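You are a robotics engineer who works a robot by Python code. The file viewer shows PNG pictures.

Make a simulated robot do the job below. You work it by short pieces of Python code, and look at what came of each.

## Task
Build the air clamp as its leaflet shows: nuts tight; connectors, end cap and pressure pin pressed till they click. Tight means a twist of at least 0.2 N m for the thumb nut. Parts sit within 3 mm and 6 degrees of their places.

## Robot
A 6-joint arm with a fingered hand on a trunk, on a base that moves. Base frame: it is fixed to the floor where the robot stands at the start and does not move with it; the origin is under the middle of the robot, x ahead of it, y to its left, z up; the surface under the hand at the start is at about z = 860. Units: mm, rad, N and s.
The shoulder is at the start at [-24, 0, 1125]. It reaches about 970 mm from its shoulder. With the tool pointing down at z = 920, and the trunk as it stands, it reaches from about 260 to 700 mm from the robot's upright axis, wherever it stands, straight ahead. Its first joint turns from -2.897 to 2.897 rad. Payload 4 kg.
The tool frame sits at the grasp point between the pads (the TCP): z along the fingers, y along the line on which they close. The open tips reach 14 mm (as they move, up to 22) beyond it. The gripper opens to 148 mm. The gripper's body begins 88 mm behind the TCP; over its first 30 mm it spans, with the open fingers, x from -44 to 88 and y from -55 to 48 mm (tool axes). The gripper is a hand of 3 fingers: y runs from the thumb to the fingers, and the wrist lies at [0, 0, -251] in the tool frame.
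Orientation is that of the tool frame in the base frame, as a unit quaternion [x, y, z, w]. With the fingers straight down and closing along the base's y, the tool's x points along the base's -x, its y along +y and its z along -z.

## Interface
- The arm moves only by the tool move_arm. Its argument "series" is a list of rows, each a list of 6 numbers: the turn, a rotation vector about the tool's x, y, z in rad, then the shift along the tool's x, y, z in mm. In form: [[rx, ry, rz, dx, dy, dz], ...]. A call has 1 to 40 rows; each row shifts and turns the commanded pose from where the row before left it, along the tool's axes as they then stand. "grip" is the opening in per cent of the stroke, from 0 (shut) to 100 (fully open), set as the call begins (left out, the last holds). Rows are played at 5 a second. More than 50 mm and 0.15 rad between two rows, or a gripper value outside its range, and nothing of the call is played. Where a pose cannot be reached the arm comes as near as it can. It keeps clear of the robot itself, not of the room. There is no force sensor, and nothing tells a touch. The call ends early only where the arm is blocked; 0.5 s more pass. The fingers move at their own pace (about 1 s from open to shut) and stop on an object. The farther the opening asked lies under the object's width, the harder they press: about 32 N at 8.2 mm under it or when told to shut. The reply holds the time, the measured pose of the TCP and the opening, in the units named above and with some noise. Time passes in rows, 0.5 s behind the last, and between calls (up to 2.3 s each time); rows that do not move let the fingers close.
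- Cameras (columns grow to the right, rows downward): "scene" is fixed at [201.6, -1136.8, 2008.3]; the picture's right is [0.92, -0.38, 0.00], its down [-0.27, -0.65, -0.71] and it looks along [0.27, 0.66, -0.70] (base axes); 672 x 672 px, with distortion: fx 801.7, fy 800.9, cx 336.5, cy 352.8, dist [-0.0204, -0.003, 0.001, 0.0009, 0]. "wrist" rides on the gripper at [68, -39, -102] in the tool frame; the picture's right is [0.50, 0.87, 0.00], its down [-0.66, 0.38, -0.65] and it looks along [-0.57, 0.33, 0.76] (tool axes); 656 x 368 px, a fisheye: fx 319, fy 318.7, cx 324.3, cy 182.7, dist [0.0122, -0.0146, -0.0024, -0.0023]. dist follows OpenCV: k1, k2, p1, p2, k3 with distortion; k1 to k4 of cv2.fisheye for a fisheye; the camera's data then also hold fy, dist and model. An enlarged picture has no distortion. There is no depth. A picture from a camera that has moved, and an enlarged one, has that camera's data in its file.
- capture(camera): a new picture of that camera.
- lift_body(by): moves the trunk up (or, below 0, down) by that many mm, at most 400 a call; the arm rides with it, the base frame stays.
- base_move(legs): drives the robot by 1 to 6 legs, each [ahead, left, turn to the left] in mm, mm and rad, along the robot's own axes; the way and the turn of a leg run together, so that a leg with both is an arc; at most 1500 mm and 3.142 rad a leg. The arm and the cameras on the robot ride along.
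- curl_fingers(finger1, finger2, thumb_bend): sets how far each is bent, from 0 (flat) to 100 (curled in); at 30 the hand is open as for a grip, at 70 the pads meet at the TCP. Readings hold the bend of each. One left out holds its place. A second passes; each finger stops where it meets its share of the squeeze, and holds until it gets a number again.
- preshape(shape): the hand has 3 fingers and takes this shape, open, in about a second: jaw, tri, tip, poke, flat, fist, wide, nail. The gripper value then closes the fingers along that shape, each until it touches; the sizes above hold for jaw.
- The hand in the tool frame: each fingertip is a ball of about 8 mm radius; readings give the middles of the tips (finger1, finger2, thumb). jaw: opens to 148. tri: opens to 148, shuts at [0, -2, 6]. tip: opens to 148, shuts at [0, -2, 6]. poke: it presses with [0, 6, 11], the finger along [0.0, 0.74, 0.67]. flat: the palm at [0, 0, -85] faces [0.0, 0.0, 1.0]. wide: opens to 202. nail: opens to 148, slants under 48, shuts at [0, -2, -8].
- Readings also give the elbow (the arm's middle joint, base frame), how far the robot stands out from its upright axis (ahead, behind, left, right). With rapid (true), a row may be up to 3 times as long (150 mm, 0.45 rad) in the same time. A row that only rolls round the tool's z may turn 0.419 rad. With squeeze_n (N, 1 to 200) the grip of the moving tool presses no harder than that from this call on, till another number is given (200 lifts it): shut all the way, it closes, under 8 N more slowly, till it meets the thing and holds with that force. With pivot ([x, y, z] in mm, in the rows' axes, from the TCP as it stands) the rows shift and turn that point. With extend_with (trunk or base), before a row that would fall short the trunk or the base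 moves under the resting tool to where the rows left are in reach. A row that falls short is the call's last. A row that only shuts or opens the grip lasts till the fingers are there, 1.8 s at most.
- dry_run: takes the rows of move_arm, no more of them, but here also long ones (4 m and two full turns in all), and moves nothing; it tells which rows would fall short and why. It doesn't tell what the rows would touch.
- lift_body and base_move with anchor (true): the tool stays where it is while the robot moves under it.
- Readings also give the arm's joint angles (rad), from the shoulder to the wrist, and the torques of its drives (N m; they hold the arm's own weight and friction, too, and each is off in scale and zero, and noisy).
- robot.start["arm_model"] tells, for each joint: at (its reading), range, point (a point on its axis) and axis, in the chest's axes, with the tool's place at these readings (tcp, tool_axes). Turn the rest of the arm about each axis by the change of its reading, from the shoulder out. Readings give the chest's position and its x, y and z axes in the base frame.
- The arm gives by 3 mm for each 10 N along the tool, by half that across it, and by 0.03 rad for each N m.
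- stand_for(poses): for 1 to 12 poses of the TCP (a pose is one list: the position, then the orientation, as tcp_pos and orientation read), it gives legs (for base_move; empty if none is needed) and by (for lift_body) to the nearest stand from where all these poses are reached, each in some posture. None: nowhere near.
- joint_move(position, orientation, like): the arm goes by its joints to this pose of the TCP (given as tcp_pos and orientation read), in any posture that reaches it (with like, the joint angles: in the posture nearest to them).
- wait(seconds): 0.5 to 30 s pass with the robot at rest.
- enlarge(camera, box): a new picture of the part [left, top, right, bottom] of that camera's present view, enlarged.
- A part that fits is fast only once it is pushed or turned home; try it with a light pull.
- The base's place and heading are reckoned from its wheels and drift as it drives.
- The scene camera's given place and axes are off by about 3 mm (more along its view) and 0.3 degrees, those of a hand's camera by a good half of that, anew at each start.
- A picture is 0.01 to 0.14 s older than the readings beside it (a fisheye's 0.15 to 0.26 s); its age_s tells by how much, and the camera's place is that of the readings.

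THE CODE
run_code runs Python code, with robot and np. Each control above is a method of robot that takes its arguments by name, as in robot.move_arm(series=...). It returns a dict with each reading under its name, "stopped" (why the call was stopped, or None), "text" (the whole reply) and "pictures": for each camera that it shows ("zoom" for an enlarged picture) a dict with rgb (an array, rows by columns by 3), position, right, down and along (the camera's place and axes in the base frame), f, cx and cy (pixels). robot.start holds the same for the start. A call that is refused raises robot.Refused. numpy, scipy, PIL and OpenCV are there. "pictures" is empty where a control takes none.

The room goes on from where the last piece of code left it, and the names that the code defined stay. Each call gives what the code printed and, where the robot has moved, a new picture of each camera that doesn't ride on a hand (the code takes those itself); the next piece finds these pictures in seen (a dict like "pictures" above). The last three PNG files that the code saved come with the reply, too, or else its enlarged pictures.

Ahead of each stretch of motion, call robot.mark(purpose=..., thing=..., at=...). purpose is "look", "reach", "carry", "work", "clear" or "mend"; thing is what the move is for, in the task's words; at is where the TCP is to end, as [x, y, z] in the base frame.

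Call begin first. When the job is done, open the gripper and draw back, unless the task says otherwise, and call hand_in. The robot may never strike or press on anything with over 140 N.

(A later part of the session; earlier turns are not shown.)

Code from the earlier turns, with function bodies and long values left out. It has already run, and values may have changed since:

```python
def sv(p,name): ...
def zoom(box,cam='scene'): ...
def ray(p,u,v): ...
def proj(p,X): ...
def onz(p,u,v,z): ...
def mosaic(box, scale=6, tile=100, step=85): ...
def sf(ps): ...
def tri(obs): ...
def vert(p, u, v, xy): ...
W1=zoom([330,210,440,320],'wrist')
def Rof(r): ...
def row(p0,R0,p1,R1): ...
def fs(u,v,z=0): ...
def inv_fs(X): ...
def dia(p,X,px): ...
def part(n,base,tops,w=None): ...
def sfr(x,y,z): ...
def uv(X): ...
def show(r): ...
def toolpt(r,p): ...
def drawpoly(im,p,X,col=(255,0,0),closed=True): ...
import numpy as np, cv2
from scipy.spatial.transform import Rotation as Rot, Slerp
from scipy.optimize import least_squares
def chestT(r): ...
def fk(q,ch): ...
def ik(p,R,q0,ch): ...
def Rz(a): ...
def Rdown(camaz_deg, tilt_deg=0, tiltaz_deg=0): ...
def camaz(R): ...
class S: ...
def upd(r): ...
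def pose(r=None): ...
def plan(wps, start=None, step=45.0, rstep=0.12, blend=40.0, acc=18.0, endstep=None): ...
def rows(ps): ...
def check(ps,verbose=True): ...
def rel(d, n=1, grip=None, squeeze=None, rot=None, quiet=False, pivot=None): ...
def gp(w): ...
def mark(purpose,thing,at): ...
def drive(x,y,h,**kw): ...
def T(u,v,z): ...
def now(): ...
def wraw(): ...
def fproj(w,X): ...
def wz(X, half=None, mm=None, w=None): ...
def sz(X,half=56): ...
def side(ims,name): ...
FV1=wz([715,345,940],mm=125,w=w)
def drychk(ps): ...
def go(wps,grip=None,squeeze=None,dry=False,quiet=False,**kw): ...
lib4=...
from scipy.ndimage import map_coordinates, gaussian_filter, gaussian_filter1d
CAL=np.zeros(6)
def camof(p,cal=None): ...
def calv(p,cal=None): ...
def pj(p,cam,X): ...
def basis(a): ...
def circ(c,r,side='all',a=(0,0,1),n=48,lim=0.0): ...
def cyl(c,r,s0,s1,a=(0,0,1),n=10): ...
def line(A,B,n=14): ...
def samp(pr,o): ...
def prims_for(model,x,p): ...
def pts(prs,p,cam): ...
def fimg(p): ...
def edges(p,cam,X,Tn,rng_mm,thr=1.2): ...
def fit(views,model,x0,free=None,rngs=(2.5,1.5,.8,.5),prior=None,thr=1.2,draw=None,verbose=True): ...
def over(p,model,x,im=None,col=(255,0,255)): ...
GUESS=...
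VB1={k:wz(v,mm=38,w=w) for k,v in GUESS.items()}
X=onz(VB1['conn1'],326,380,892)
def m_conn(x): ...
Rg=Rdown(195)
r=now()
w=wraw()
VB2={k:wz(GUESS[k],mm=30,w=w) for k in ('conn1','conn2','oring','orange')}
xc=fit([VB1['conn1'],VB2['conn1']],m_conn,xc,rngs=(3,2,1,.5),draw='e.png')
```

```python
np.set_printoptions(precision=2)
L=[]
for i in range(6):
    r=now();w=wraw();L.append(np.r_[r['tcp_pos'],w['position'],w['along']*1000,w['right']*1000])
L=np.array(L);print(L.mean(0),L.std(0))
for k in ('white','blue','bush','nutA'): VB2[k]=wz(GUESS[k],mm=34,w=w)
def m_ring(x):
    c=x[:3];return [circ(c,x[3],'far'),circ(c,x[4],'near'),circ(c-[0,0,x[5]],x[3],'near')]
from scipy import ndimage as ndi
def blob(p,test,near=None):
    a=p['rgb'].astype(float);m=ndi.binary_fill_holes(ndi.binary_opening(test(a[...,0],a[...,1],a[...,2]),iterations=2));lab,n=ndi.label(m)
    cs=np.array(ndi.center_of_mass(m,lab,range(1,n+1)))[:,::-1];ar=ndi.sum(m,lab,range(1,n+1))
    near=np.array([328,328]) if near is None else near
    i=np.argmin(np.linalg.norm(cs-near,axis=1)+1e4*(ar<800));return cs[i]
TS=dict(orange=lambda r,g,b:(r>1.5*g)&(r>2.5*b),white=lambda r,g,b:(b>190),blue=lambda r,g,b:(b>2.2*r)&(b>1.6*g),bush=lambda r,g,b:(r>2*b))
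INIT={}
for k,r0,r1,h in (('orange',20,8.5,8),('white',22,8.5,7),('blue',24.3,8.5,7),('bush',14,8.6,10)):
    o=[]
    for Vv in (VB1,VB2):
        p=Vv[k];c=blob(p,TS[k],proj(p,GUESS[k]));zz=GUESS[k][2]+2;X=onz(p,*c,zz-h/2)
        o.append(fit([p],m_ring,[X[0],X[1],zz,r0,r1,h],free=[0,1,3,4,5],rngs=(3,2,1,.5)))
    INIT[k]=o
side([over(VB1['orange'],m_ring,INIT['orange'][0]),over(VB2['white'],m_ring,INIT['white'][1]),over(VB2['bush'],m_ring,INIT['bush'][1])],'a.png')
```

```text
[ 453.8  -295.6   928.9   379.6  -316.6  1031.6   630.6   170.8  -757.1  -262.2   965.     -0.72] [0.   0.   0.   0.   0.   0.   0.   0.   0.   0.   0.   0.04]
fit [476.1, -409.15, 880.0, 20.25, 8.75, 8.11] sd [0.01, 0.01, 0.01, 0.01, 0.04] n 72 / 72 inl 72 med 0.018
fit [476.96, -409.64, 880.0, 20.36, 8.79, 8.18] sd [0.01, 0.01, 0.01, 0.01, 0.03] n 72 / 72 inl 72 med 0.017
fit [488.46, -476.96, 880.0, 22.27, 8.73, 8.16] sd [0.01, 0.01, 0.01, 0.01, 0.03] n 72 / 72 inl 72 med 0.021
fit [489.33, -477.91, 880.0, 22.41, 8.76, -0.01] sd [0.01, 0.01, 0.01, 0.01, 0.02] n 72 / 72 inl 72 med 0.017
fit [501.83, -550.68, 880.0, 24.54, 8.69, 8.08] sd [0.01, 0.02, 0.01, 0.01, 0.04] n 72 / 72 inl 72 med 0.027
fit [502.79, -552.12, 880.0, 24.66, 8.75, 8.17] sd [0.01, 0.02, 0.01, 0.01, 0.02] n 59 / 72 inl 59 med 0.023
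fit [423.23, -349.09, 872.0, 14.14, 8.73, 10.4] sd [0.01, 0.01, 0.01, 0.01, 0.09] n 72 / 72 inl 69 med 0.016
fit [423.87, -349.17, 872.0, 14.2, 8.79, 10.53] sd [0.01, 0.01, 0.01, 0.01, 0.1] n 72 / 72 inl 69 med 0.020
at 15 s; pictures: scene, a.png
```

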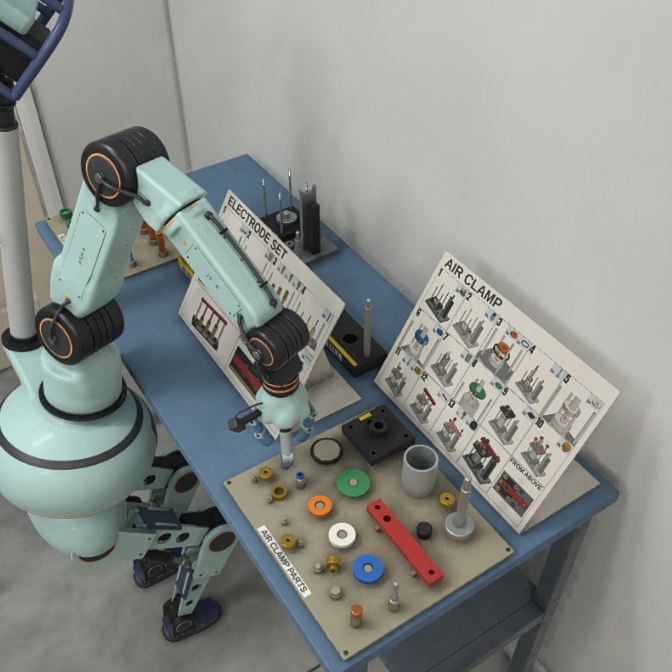

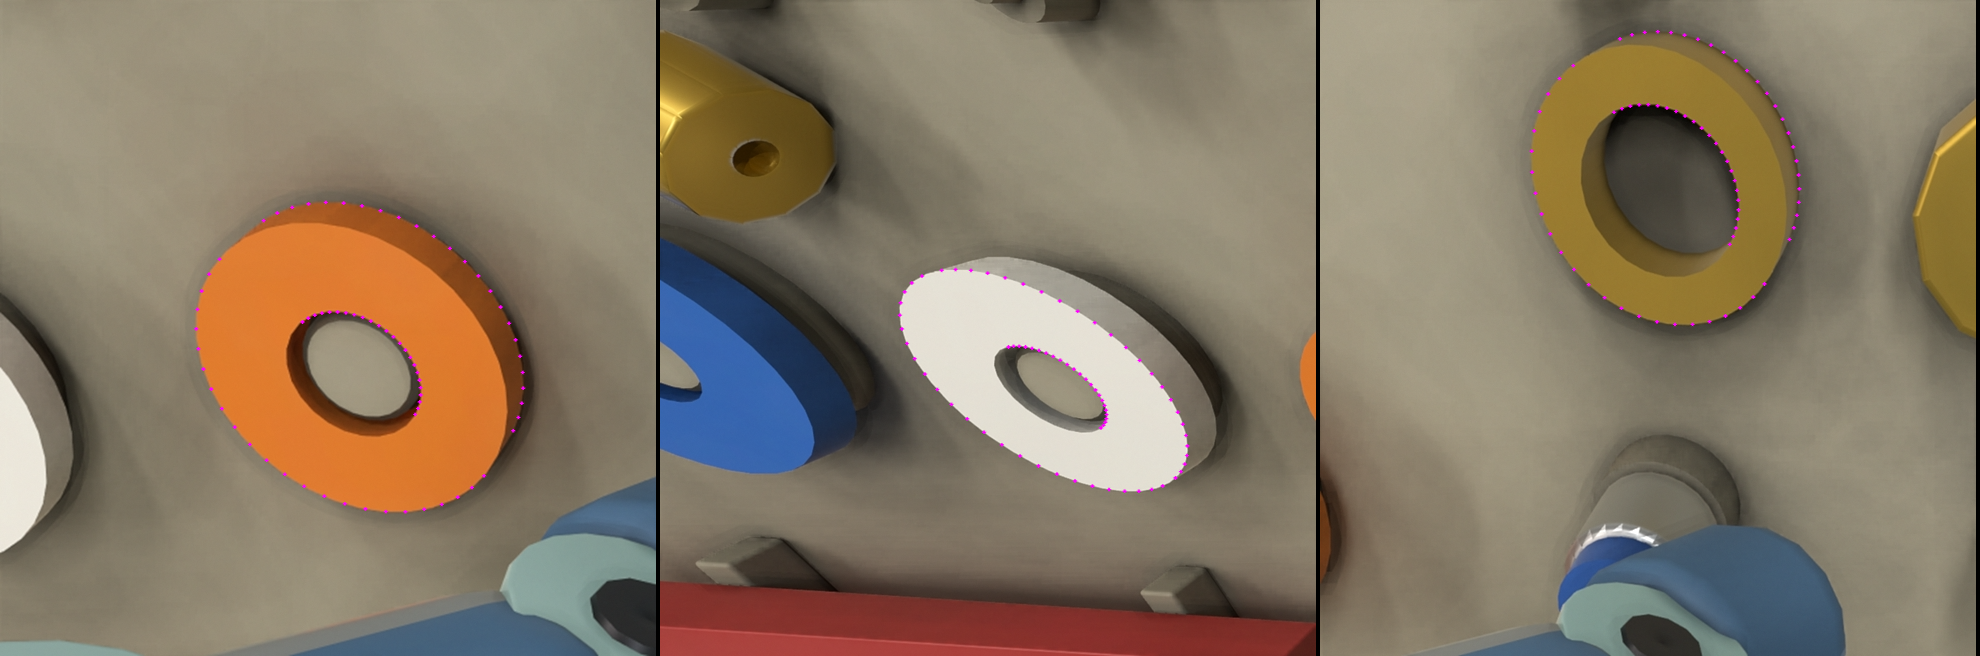

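```python
lib5=r'''
OBS=[];PAR={}
def addobs(key,p,model,x):
    cam=camof(p);X,Tn=pts(prims_for(model,x,p),p,cam);e,n,ok,sc=edges(p,cam,X,Tn,.4)
    q={k:p[k] for k in ('position','right','down','along','f','cx','cy')}
    for k in ('tag',):
        if k in p: q[k]=p[k]
    OBS.append((key,q,model,e,n,ok,sc))
    if key not in PAR: PAR[key]=np.array(x,float)
def bundle(keys=None,sp=.15,sr=.5,prior=None):
    global CAL
    from scipy.sparse import lil_matrix
    obs=[o for o in OBS if keys is None or o[0] in keys];ks=sorted({o[0] for o in obs});ps=sorted({tuple(o[1]['position']) for o in obs})
    off={};n=6
    for k in ks: off[k]=(n,n+len(PAR[k]));n+=len(PAR[k])
    po={k:n+6*i for i,k in enumerate(ps)};x0=np.r_[CAL,np.concatenate([PAR[k] for k in ks]),np.zeros(6*len(ps))]
    def one(x,o):
        key,p,model,e,nn,ok,sc=o;j=po[tuple(p['position'])];cam=camof(p,x[:6]+x[j:j+6])
        X,_=pts(prims_for(model,x[off[key][0]:off[key][1]],p),p,cam);r=(((pj(p,cam,X)-e)*nn).sum(1)/sc)[ok]/.06
        return np.sign(r)*np.sqrt(2*np.log1p(r*r/2))
    def pri(x):
        return np.r_[x[:3]/1.5,x[3:6]/3,(x[n:].reshape(-1,6)/np.r_[[sp]*3,[sr]*3]).ravel(),(x[6:n]-x0[6:n])/30,prior({k:x[a:b] for k,(a,b) in off.items()}) if prior else []]
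    x=x0.copy()
    for it in range(12):
        Js=[];rs=[]
        for o in obs:
            r0=one(x,o);J=np.zeros((len(r0),len(x)));j=po[tuple(o[1]['position'])]
            for i in list(range(6))+list(range(*off[o[0]])):
                y=x.copy();y[i]+=1e-4;J[:,i]=(one(y,o)-r0)/1e-4
            J[:,j:j+6]=J[:,:6];Js.append(J);rs.append(r0)
        r0=pri(x);J=np.stack([(pri(x+1e-4*np.eye(len(x))[i])-r0)/1e-4 for i in range(len(x))],1)
        J=np.vstack(Js+[J]);rr=np.concatenate(rs+[r0]);dx=-np.linalg.lstsq(J,rr,rcond=None)[0]
        c0=rr@rr;a=1
        while a>.01:
            y=x+a*dx;r1=np.concatenate([one(y,o) for o in obs]+[pri(y)])
            if r1@r1<c0: break
            a*=.4
        x=x+a*dx
        if np.abs(a*dx).max()<.01: break
    sd=np.sqrt(np.diag(np.linalg.inv(J.T@J)));CAL=x[:6].copy()
    print('CAL',CAL.round(2),'sd',sd[:6].round(2),'med',np.median(np.abs(np.concatenate(rs)))*.06,'it',it)
    for k in ks: PAR[k]=x[off[k][0]:off[k][1]].copy();print(k,PAR[k].round(2),sd[off[k][0]:off[k][0]+3].round(2))
    S.posecorr={k:x[po[k]:po[k]+6] for k in ps};print('pose corr rms',np.sqrt((x[n:].reshape(-1,6)**2).mean(0)).round(2))
'''
open('lib5.py','w').write(lib5);exec(lib5)
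INIT['white'][1][5]=8.17
for k in INIT:
    for Vv,x in zip((VB1,VB2),INIT[k]): addobs(k,Vv[k],m_ring,x)
for Vv in (VB1,VB2):
    x=fit([Vv['conn1']],m_conn,xc,free=[0,1,3,4,5],verbose=False);addobs('conn1',Vv['conn1'],m_conn,x)
bundle()
```

```text
CAL [ 2.68  1.35  0.21  0.71  2.17 -0.01] sd [1.03 1.23 1.32 0.63 2.   2.3 ] med 0.01731422919503807 it 5
blue [ 501.41 -544.89  882.7    24.28    8.58    7.97] [1.29 1.36 1.6 ]
bush [ 423.25 -345.33  875.85   13.94    8.61   10.3 ] [1.03 1.05 1.61]
conn1 [ 454.47 -291.53  898.1     6.75    2.93    5.94] [1.03 1.03 1.56]
orange [ 475.75 -404.81  882.99   20.03    8.63    8.  ] [1.09 1.12 1.58]
white [ 488.   -471.85  882.93   22.02    8.61    8.01] [1.17 1.21 1.59]
pose corr rms [0.07 0.02 0.04 0.21 0.55 0.1 ]
at 15 s; pictures: none, as the robot has not moved
```

```python
a=zoom([280,180,370,368],'wrist');b=zoom([90,110,290,368],'wrist');c=zoom([360,90,560,368],'wrist')
side([a,b,c],'a.png')
for q in (a,b,c): print(q['f'],q['cx'],q['cy'],q['rgb'].shape)
p,R=pose();print(R.T@(w['position']-p),R.T@w['right'],R.T@w['down'],R.T@w['along'])
```

```text
980.9 325.4 8.2 (656, 656, 3)
577.1 669.2 165.1 (656, 656, 3)
535.3 7.2 199.0 (656, 656, 3)
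[  66.36  -39.28 -102.7 ] [0.5  0.87 0.  ] [-0.66  0.38 -0.65] [-0.57  0.33  0.76]
at 15 s; pictures: a.png
```

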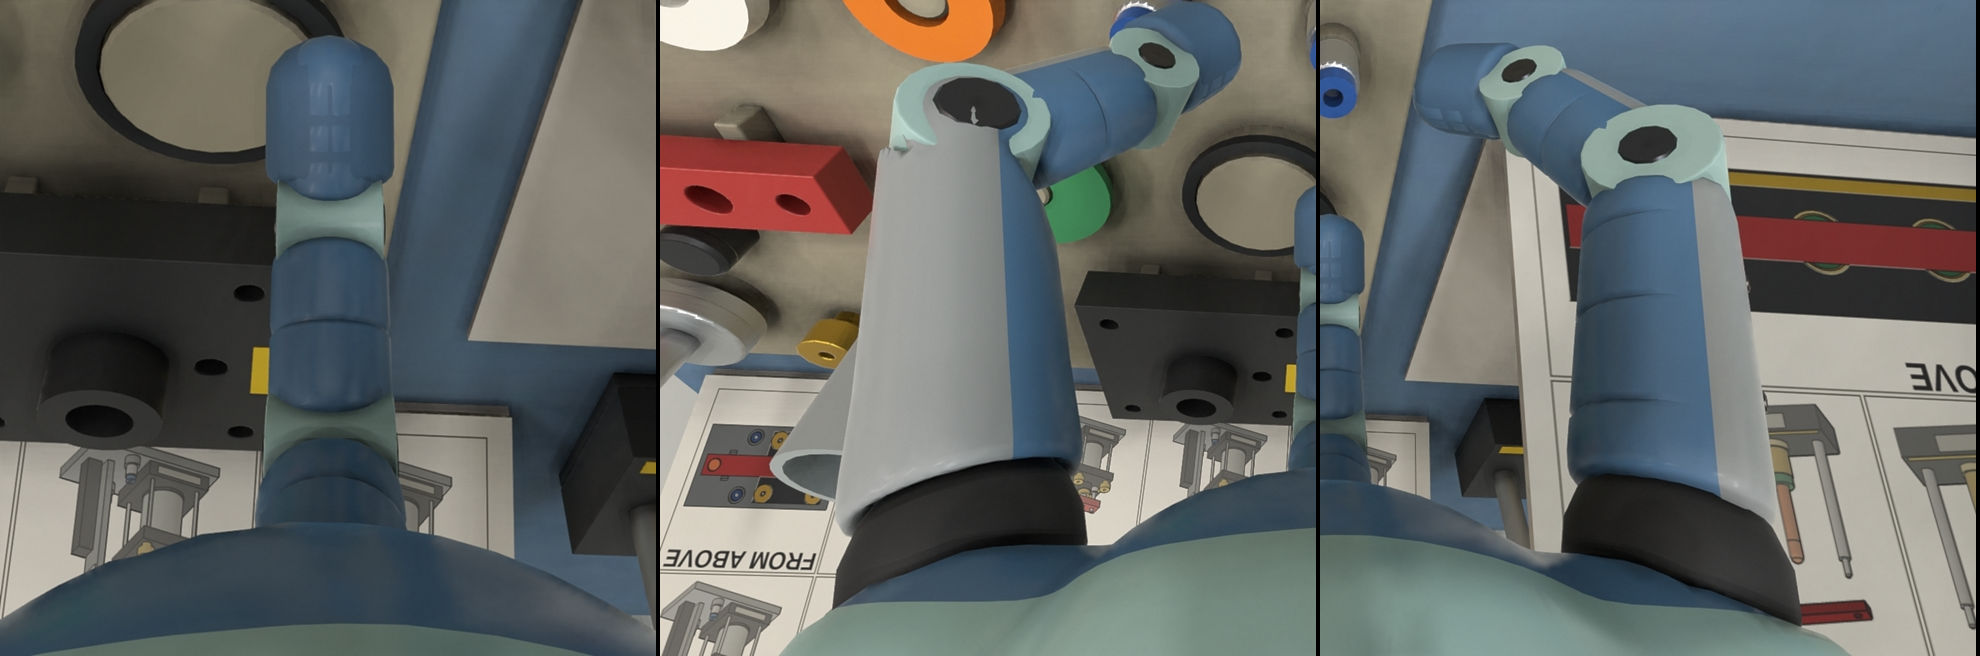

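```python
np.set_printoptions(precision=4)
w0=W1;Rc0=camof(w0,np.zeros(6))[1];Rt0=np.diag([-1.,1,-1]);RCT=Rt0.T@Rc0
print(RCT)
for p_,tcp in ((W1,[340.1,62.7,1187.8]),(FV1,[541.6,170.1,1187.1]),(VB1['conn1'],[446.2,-300.3,1012.1]),(VB2['conn1'],[453.8,-295.6,928.9])):
    o,Rc=camof(p_,np.zeros(6));Rt=Rc@RCT.T
    print(Rt.T@(o-np.array(tcp)),Rt[:,2])
print(S.r['text'])
a_,B_,_=fk(np.array(S.r['joint angles']),chestT(S.r));print(a_,B_[:,2])
np.set_printoptions(precision=2)
```

```text
[[ 0.4994 -0.6551 -0.5669]
 [ 0.8664  0.3777  0.3267]
 [ 0.0001 -0.6543  0.7562]]
[  68.7  -39.4 -102.5] [-0. -0. -1.]
[  67.0138  -39.79   -102.4234] [ 0.0018 -0.0016 -1.    ]
[  67.5965  -38.6604 -101.7476] [ 0.0003  0.0037 -1.    ]
[  66.4881  -39.3332 -102.5971] [-0.0011 -0.001  -1.    ]
time: 15.2
tcp_pos: [453.8, -295.6, 928.9]
orientation: [0.129, 0.992, 0.0, 0.0]
width: 47.1
shape: jaw
bend: [57.0, 57.0, 57.0]
fingertips: [[28.5, 15.6, 6.3], [-27.8, 16.5, 6.4], [0.6, -31.6, 6.5]]
joint angles: [1.14, 0.204, 0.0, 1.984, 0.222, 0.887, -2.405]
joint torques: [1.49, -14.55, 1.1, -5.84, -0.07, -0.18, -0.06]
elbow: [309.6, -40.1, 1368.8]
trunk travel left (down, up): [-176.0, 141.0]
robot x, y, heading: [221.0, 50.4, 0.179]
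stands out: [260.0, 313.0, 358.0, 448.0]
chest position: [153.3, 34.4, 1031.9]
chest axes: [[0.9662, 0.1774, -0.1871], [-0.1806, 0.9836, 0.0], [0.184, 0.0338, 0.9823]]
[ 453.8884 -295.3383  929.6419] [ 0.0002  0.0008 -1.    ]
at 15 s; pictures: none, as the robot has not moved
```

```python
CAL=np.zeros(6)
def pr(P): return [(P['orange'][3]-20)/.01,(P['white'][3]-22)/.01,(P['orange'][2]-P['white'][2])/.02,(P['blue'][2]-P['white'][2])/.02]
bundle(sp=3,sr=8,prior=pr)
T1=[]
for p_,tcp,q in ((VB1['conn1'],[446.2,-300.3,1012.1],None),(VB2['conn1'],[453.8,-295.6,928.9],None)):
    o,Rc=camof(p_,CAL+S.posecorr[tuple(p_['position'])]);Rt=Rc@RCT.T
    o0,Rc0_=camof(p_,np.zeros(6))
    print('vision-given',o-o0,Rot.from_matrix(Rc@Rc0_.T).as_rotvec()*1000,'| vision tcp - read tcp',o-Rt@np.array([67.9,-39.2,-102.3])-tcp,'tool z',Rt[:,2]*1000)
```

```text
CAL [ 2.05  2.19  0.96  0.18  0.81 -0.59] sd [1.47 1.47 1.48 2.65 2.8  2.85] med 0.017229281582977762 it 4
blue [ 506.82 -539.69  884.66   24.23    8.57    7.97] [2.86 2.56 2.54]
bush [ 428.3  -340.85  877.41   13.92    8.6    10.29] [2.48 2.46 2.55]
conn1 [ 459.43 -286.96  899.43    6.75    2.93    5.95] [2.48 2.49 2.54]
orange [ 480.9  -400.09  884.67   20.      8.63    8.  ] [2.53 2.51 2.54]
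white [ 493.33 -467.    884.66   22.      8.6     8.  ] [2.66 2.53 2.54]
pose corr rms [4.13 4.39 1.91 1.01 2.91 2.1 ]
vision-given [6.06 7.25 2.18] [0.82 1.67 4.03] | vision tcp - read tcp [6.36 8.01 1.51] tool z [  -1.41    4.52 -999.99]
vision-given [5.29 7.25 2.1 ] [1.1  0.35 4.86] | vision tcp - read tcp [6.49 7.24 2.39] tool z [   -1.45     0.06 -1000.  ]
at 15 s; pictures: none, as the robot has not moved
```

```python
lib6=r'''
CAL=np.zeros(6)
MOUNT=np.array([67.9,-39.2,-102.3])
def anchor(p):
    Rc=camof(p)[1];p['Rt']=Rc@RCT.T;p['tcp']=np.array(S.r['tcp_pos'],float);p['given']=p['position'];p['position']=p['tcp']+p['Rt']@MOUNT;return p
def wv(X,mm=30,w=None): return anchor(wz(X,mm=mm,w=w))
def intool(p,X): return p['Rt'].T@(np.asarray(X,float)-p['tcp'])
def tipc(r=None):
    F=np.array((r or S.r)['fingertips']);A=2*(F[1:,:2]-F[0,:2]);b=(F[1:,:2]**2).sum(1)-(F[0,:2]**2).sum()
    c=np.linalg.solve(A,b);return np.r_[c,F[:,2].mean()],np.linalg.norm(F[0,:2]-c)
def fing():
    c,r_=tipc();print('tips',S.r['fingertips'],'centre',c.round(1),'r %.1f'%r_,'w',S.r['width'],S.r['bend'])
'''
open('lib6.py','w').write(lib6);exec(lib6)
p=wv(GUESS['conn1']);xc=fit([p],m_conn,[454,-295,897,6.75,2.93,5.95],free=[0,1,2],rngs=(3,2,1,.5));print(intool(p,xc[:3]));fing()
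tgt=xc[:3]+[0,0,-3+6]
mark('reach','first connector',tgt)
r=go([(tgt,Rg)],endstep=6)
```

```text
fit [452.94, -294.29, 897.05, 6.75, 2.93, 5.95] sd [0.03, 0.01, 0.06] n 96 / 96 inl 95 med 0.014
[ 1.14  1.08 31.85]
tips [[28.5, 15.6, 6.3], [-27.8, 16.5, 6.4], [0.6, -31.6, 6.5]] centre [0.1 0.5 6.4] r 32.1 w 47.1 [57.0, 57.0, 57.0]
at [ 453.8 -293.3  899.4] err [ 0.9  1.  -0.6] rot err [0.0, 0.0, 0.0] w 47.1 tq [2.03, -15.39, 1.19, -5.61, -0.1, -0.21, -0.1]
at 16 s; pictures: scene, 229_zoom.png
```

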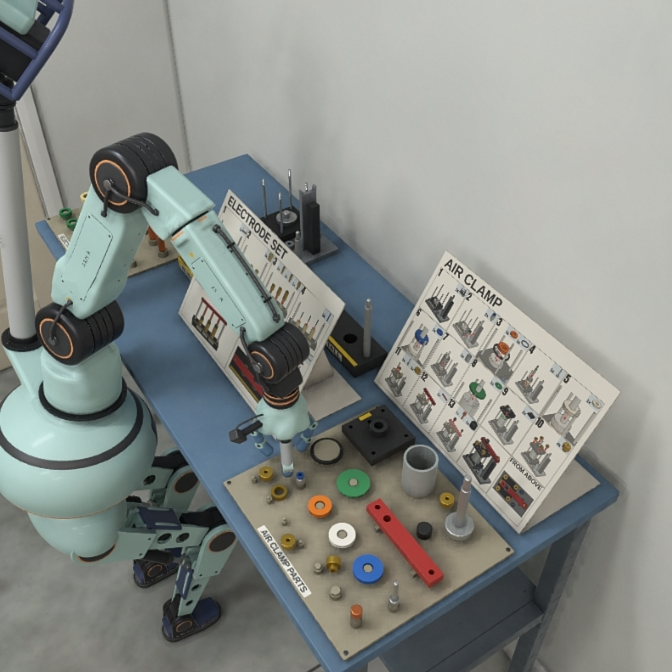

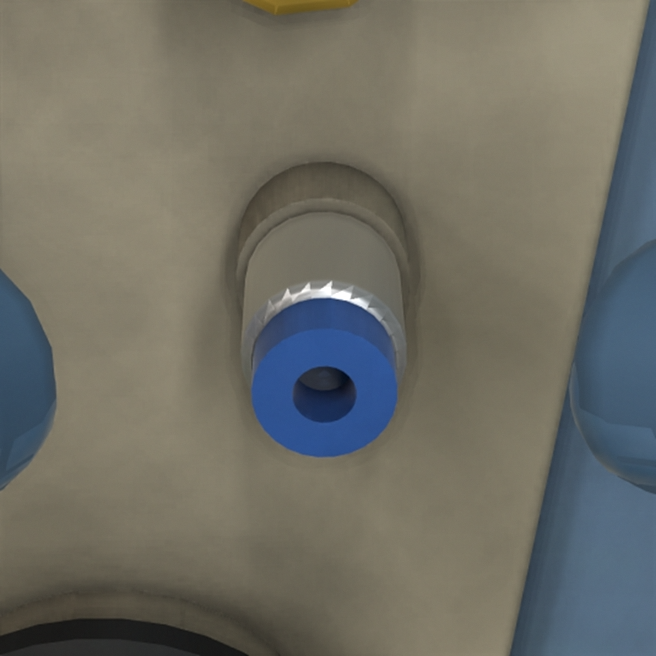

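```python
r=now();p=wv(xc[:3],mm=35);x=fit([p],m_conn,xc,free=[0,1,2],rngs=(3,2,1,.5));print(r['tcp_pos'],intool(p,x[:3]))
side([over(p,m_conn,x),sz(x[:3]+[0,0,20],40)],'a.png')
```

```text
fit [452.99, -294.36, 897.86, 6.75, 2.93, 5.95] sd [0.03, 0.01, 0.04] n 96 / 96 inl 96 med 0.008
[453.7, -293.4, 899.6] [ 0.45 -1.11  1.74]
at 17 s; pictures: scene, a.png
```

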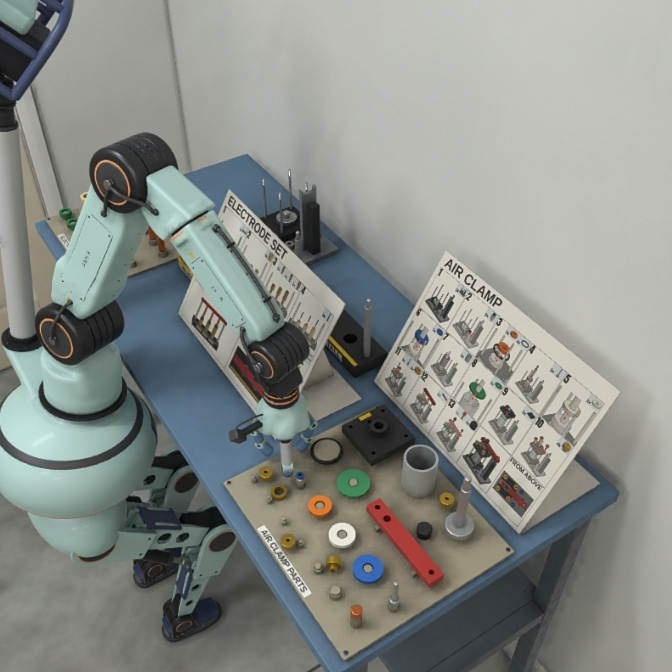

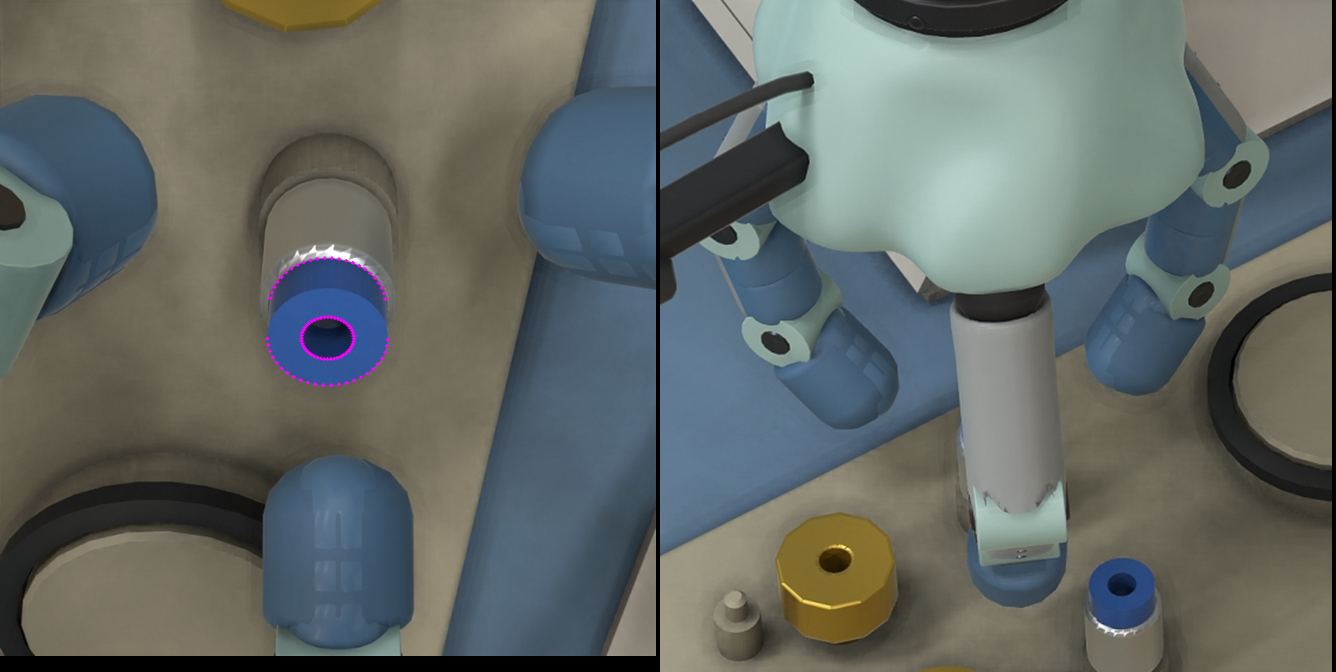

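```python
mark('reach','first connector',x[:3]+[0,0,2])
r=upd(robot.move_arm(series=[[0,0,0,0.4,-1.3,0],[0]*6,[0]*6,[0]*6],grip=0,squeeze_n=10));print(r['time'],r['tcp_pos']);fing()
```

```text
18.0 [454.5, -293.9, 900.0]
tips [[14.3, 9.2, 6.9], [-12.8, 6.9, 6.0], [0.1, -13.0, 6.6]] centre [1.3 1.9 6.5] r 14.9 w 9.5 [65.0, 66.0, 68.0]
at 18 s; pictures: scene
```

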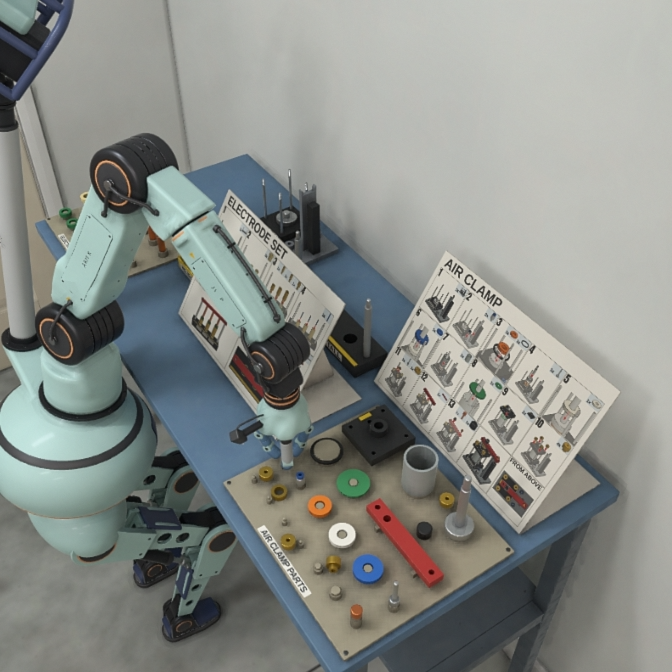

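```python
r=now();fing();p=wv(xc[:3],mm=30);x=fit([p],m_conn,x,free=[0,1,2],rngs=(2,1,.5));print(r['tcp_pos'],intool(p,x[:3]))
side([over(p,m_conn,x),sz(x[:3]+[0,0,20],40)],'a.png')
```

```text
tips [[13.6, 9.0, 6.0], [-10.9, 6.1, 5.2], [0.2, -12.1, 5.7]] centre [2.1 1.5 5.6] r 13.7 w 8.2 [65.0, 68.0, 68.0]
fit [460.27, -292.76, 886.42, 6.75, 2.93, 5.95] sd [1.46, 0.48, 2.15] n 45 / 96 inl 24 med 0.186
[454.6, -294.0, 899.9] [-5.18  2.65 13.47]
at 18 s; pictures: scene, a.png
```

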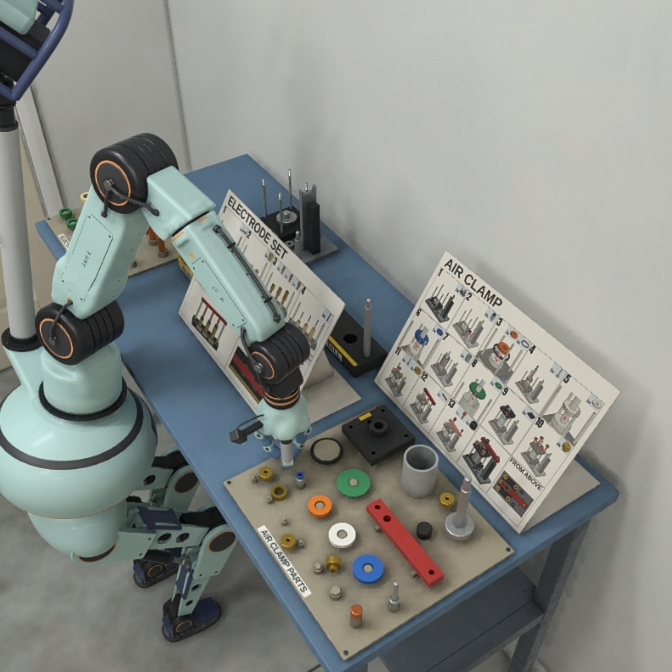

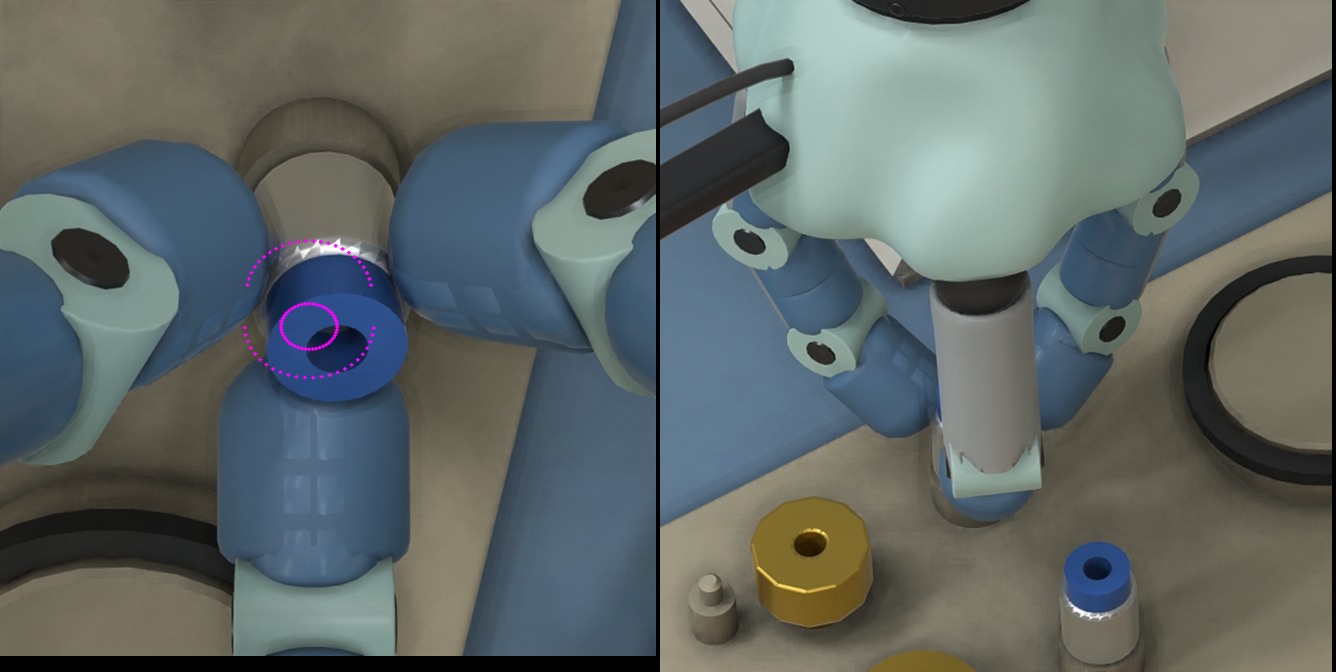

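```python
def axis(a,b): v=np.array([a/1000,b/1000,1.]);return v/np.linalg.norm(v)
def m_conn2(x):
    c=x[:3];a=axis(x[3],x[4]);return [circ(c,6.75,'all',a),circ(c,2.93,'all',a),circ(c-a*5.95,6.75,'near',a,lim=.3),circ(c-a*x[5],x[6],'near',a,lim=.5)]
X=onz(p,337,348,899)
x=fit([p],m_conn2,[*X,0,0,21,7.9],free=[0,1,2,3,4,5],rngs=(1.5,1,.5,.3));print(intool(p,x[:3]),p['Rt'].T@axis(x[3],x[4]))
im0=over(p,m_conn2,x)
mark('carry','first connector',[454,-294,945])
r=rel([0,0,45],n=5);fing()
```

```text
fit [454.01, -291.65, 897.99, 43.96, 74.74, 21.98, 7.9] sd [0.03, 0.01, 0.04, 1.0, 0.63, 0.04] n 144 / 144 inl 144 med 0.009
[1.17 2.13 1.91] [-0.02  0.08 -1.  ]
at [ 455.5 -293.   945.4] moved [ 0.9  1.  45.5] w 7.5 tq [2.13, -14.03, 1.11, -6.26, -0.1, -0.09, -0.15]
tips [[12.9, 9.0, 6.4], [-10.9, 6.1, 5.2], [0.2, -12.1, 5.7]] centre [1.8 1.3 5.8] r 13.5 w 7.5 [65.0, 68.0, 69.0]
at 20 s; pictures: scene
```

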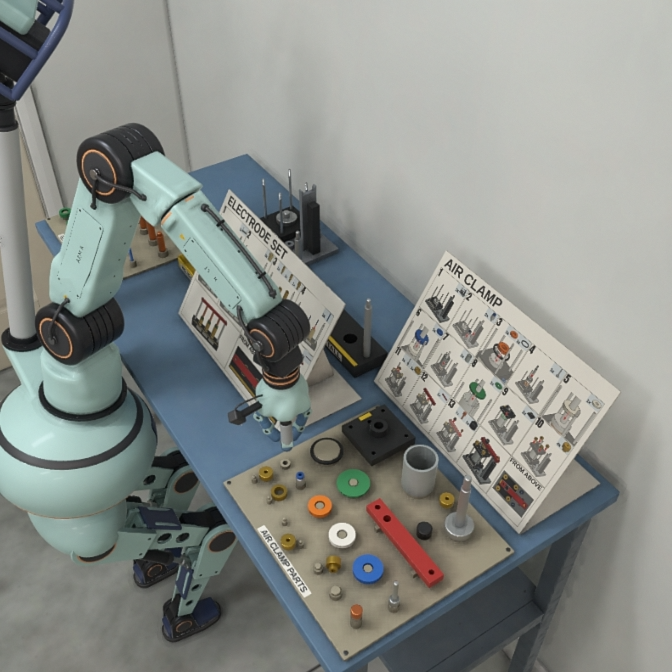

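```python
r=now();fing();p0_,R0_=pose();p=wv(p0_+[0,0,-12],mm=25)
s_=sz(p0_+[0,0,-15],25)
side([im0,p,s_],'a.png')
```

```text
tips [[13.6, 7.4, 6.1], [-10.3, 5.3, 5.7], [0.1, -12.8, 6.7]] centre [2.2 0.4 6.2] r 13.4 w 7.4 [65.0, 68.0, 69.0]
at 20 s; pictures: scene, a.png
```

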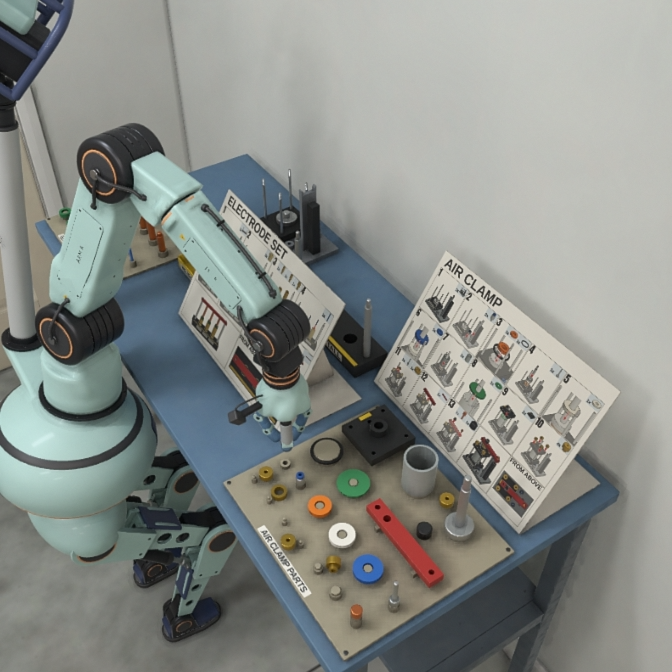

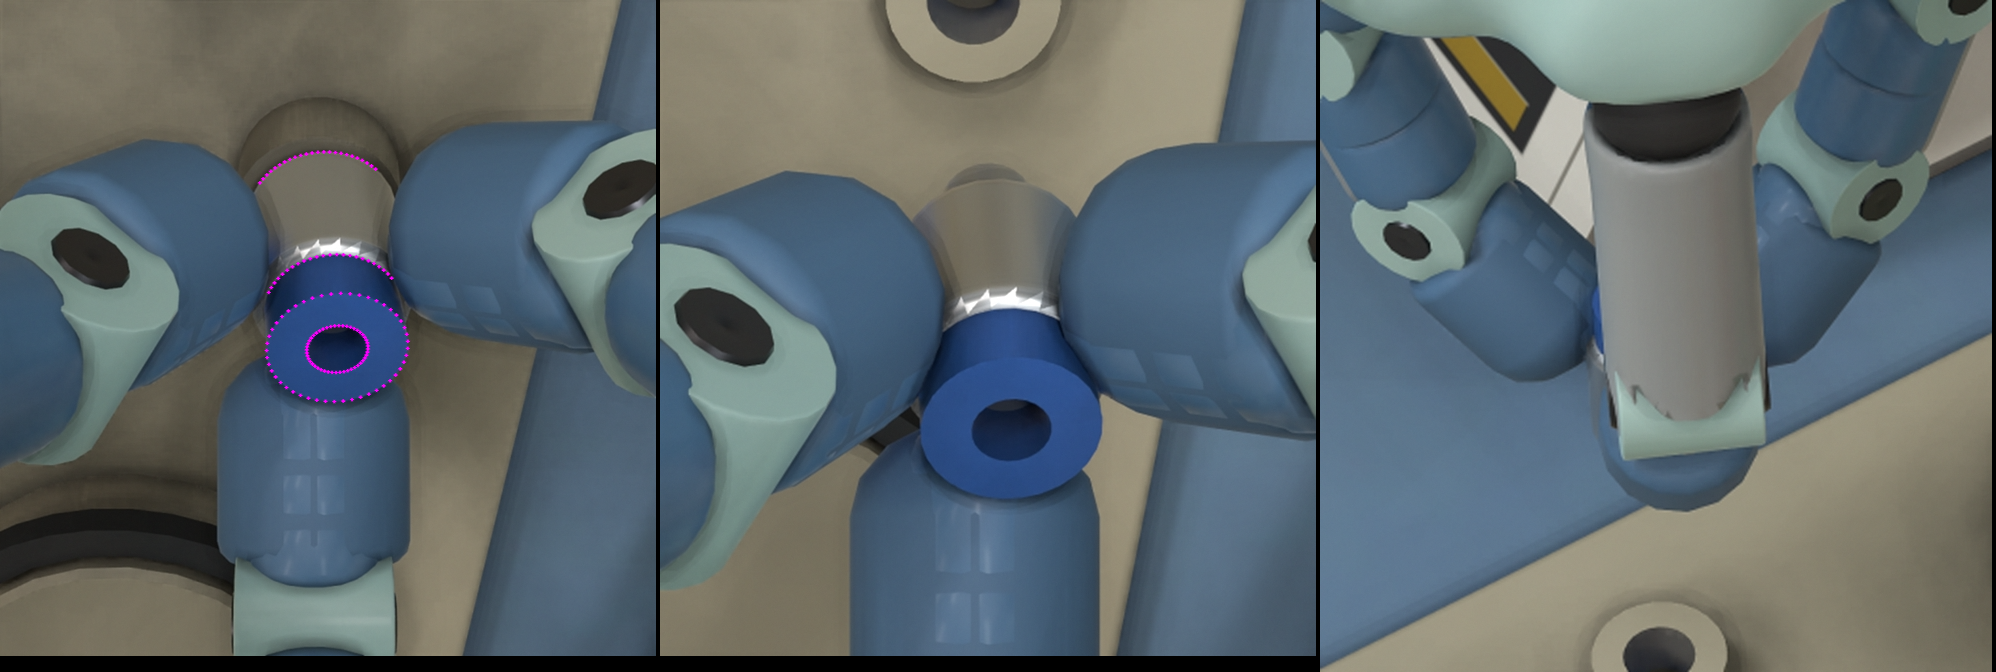

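```python
def m_conn3(x):
    c=x[:3];a=axis(x[3],x[4]);return [circ(c,6.75,'all',a),circ(c,2.93,'all',a),circ(c-a*5.95,6.75,'near',a,lim=.5),circ(c-a*22,7.9,'near',a,lim=.6),circ(c-a*x[5],x[6],'near',a,lim=.4,n=30)]
X=onz(p,1011-660,429,p['tcp'][2]-2)
x=fit([p],m_conn3,[*X,40,70,30,4.2],free=[0,1,2,3,4],rngs=(1.5,1,.5,.3))
x=fit([p],m_conn3,x,free=[0,1,2,3,4,5],rngs=(1.5,1,.5))
x=fit([p],m_conn3,x,rngs=(.6,.3));print(intool(p,x[:3]),p['Rt'].T@axis(x[3],x[4]))
HC=(intool(p,x[:3]),p['Rt'].T@axis(x[3],x[4]))
ph=wv([453,-294.4,876],mm=25)
def m_hold(x): return [circ(x[:3],x[3]),circ(x[:3],x[4])]
y=fit([ph],m_hold,[453,-294.4,875.8,9,4.7],free=[0,1,3,4])
side([over(p,m_conn3,x),over(ph,m_hold,y)],'a.png')
```

```text
fit [455.1, -289.73, 943.23, 29.8, 59.95, 30.0, 4.2] sd [0.03, 0.01, 0.04, 0.59, 0.59] n 156 / 159 inl 150 med 0.018
fit [455.1, -289.73, 943.23, 26.9, 59.04, 30.48, 4.2] sd [0.03, 0.01, 0.04, 0.49, 0.49, 0.02] n 157 / 159 inl 154 med 0.015
fit [455.09, -289.73, 943.25, 27.05, 58.72, 31.05, 3.91] sd [0.02, 0.01, 0.03, 0.43, 0.34, 0.06, 0.03] n 156 / 159 inl 155 med 0.012
[1.23 3.05 2.06] [-0.01  0.06 -1.  ]
fit [452.29, -293.19, 875.8, 8.91, 4.72] sd [0.0, 0.0, 0.0, 0.0] n 96 / 96 inl 96 med 0.011
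at 20 s; pictures: a.png
```

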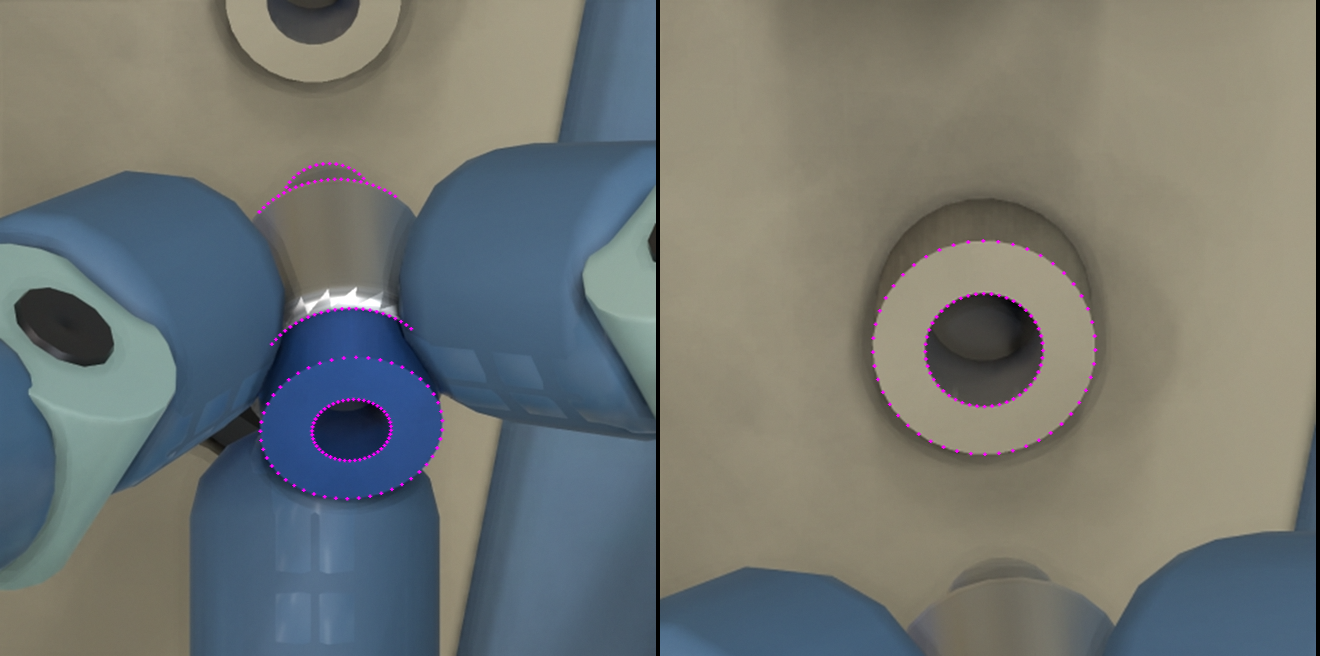

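```python
def fray_tool(u,v):
    k=w['dist'];x_,y_=(u-324.3)/319,(v-182.7)/318.7;td=np.hypot(x_,y_);th=td
    for i in range(10): th=td/(1+k[0]*th**2+k[1]*th**4+k[2]*th**6+k[3]*th**8)
    return RCT@np.array([np.sin(th)*x_/td,np.sin(th)*y_/td,np.cos(th)])
def onfinger(u,v,az,off):
    e=np.array([np.cos(np.radians(az)),np.sin(np.radians(az)),0]);n=np.array([-e[1],e[0],0]);n*=np.sign(n@MOUNT)
    d=fray_tool(u,v);X=MOUNT+d*(off-MOUNT@n)/(d@n);return np.array([X@e,X[2]]).round(1)
for nm,pt,az in (('thumb PIP 47',(150,152),-90),('thumb DIP 47',(232,124),-90),('f1 PIP 47',(495,153),30),('f1 DIP 47',(432,110),30),('thumb PIP open',(117,154),-90),('thumb DIP open',(132,84),-90),('f1 PIP open',(535,151),30),('f1 DIP open',(518,84),30)):
    print(nm,onfinger(*pt,az,10))
print('thumb base',onfinger(165,340,-90,0),'f1 base',onfinger(487,340,30,0))
w=wraw();side([cv2.resize(w['rgb'],None,fx=2,fy=2,interpolation=cv2.INTER_CUBIC),sz(pose()[0]+[-15,0,60],60)],'a.png')
```

```text
thumb PIP 47 [ 56.6 -42.5]
thumb DIP 47 [ 39.8 -16. ]
f1 PIP 47 [ 55.6 -42.4]
f1 DIP 47 [ 46.4 -12.2]
thumb PIP open [ 63.7 -47.9]
thumb DIP open [ 75.7 -17.9]
f1 PIP open [ 64.9 -47.4]
f1 DIP open [ 75.9 -18.2]
thumb base [ 37.5 -82.4] f1 base [ 38.1 -82.6]
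at 20 s; pictures: a.png
```

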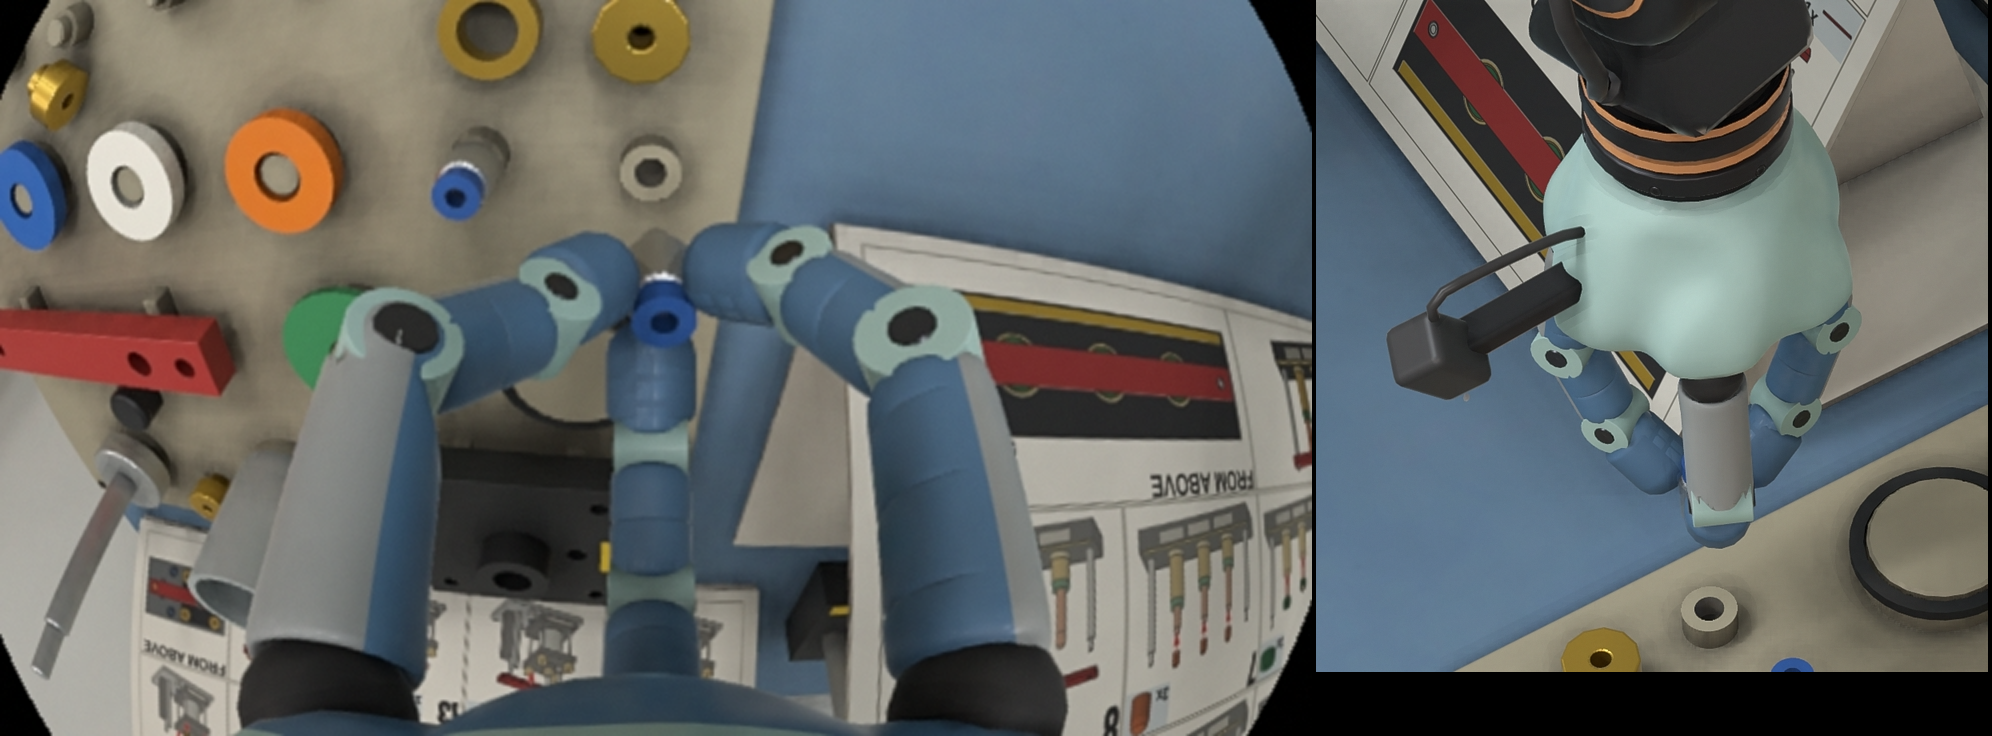

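```python
for nm,pt,az in (('thumb PIP',(202.5,162.5),-90),('thumb DIP',(281,143),-90),('f1 PIP',(456,162.5),30),('f1 DIP',(393.5,125.5),30)): print(nm,onfinger(*pt,az,10))
lib7=r'''
# fixture: x = cx,cy,zb(block top),yaw(deg), s(half pitch), hs(stud top), rsp,hsp (spigot), su,sv,sh,sr,sb (socket), block half
def ff(x):
    Rf=Rz(np.radians(x[3]));o=np.array(x[:3]);return lambda u,v,h: o+Rf@np.array([u,v,h],float)
def m_fix(x):
    F=ff(x);s=x[4];o=[]
    for a in (-1,1):
        for b in (-1,1):
            o.append(cyl(F(a*s,b*s,0),3,15,88,n=12));
    o+=[circ(F(0,0,x[7]),x[6],'far'),circ(F(0,0,0),x[6],'near'),circ(F(-x[8],x[9],x[10]),x[11],'far'),circ(F(-x[8],x[9],x[10]),x[12])]
    b=x[13];c=[F(-b,-b,0),F(b,-b,0),F(b,b,0),F(-b,b,0)]
    o+=[line(c[i],c[(i+1)%4]) for i in range(4)]
    return o
'''
exec(lib7)
# initial pose from picks in FV1
pk={(-1,-1):(1033-660,372),(-1,1):(1203-660,438),(1,1):(1094-660,544),(1,-1):(935-660,489)}
pb={(-1,-1):(1017-660,184),(-1,1):(1161-660,250),(1,1):(1071-660,354),(1,-1):(934-660,300)}
def f(x):
    F=ff(x);cam=camof(FV1);o=[]
    for k in pk: o+=list(pj(FV1,cam,F(k[0]*35.35,k[1]*35.35,x[4]))-pk[k])+list(pj(FV1,cam,F(k[0]*35.35,k[1]*35.35,0))-pb[k])
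    return o
s=least_squares(f,[700,377,890,12,108]);print(s.x,np.abs(s.fun).max())
xf=np.r_[s.x[:4],35.35,111,24,10,38,-70,-9.5,11,4.4,47]
xf=fit([FV1],m_fix,xf,free=[0,1,2,3,6,7,8,9,11,12,13],rngs=(3,2,1,.6),draw='a.png')
```

```text
thumb PIP [ 42.9 -38.3]
thumb DIP [ 22.4 -14.5]
f1 PIP [ 45.2 -39.8]
f1 DIP [ 32.4 -11.2]
[704.29 373.6  896.95  12.43 106.5 ] 1.1248047092215927
fit [704.78, 373.65, 895.59, 12.32, 35.35, 111.0, 23.48, 11.79, 36.99, -70.09, -9.5, 10.83, 4.22, 46.31] sd [0.12, 0.13, 0.2, 0.02, 0.05, 0.11, 0.05, 0.05, 0.02, 0.01, 0.04] n 263 / 272 inl 208 med 0.058
at 20 s; pictures: a.png
```

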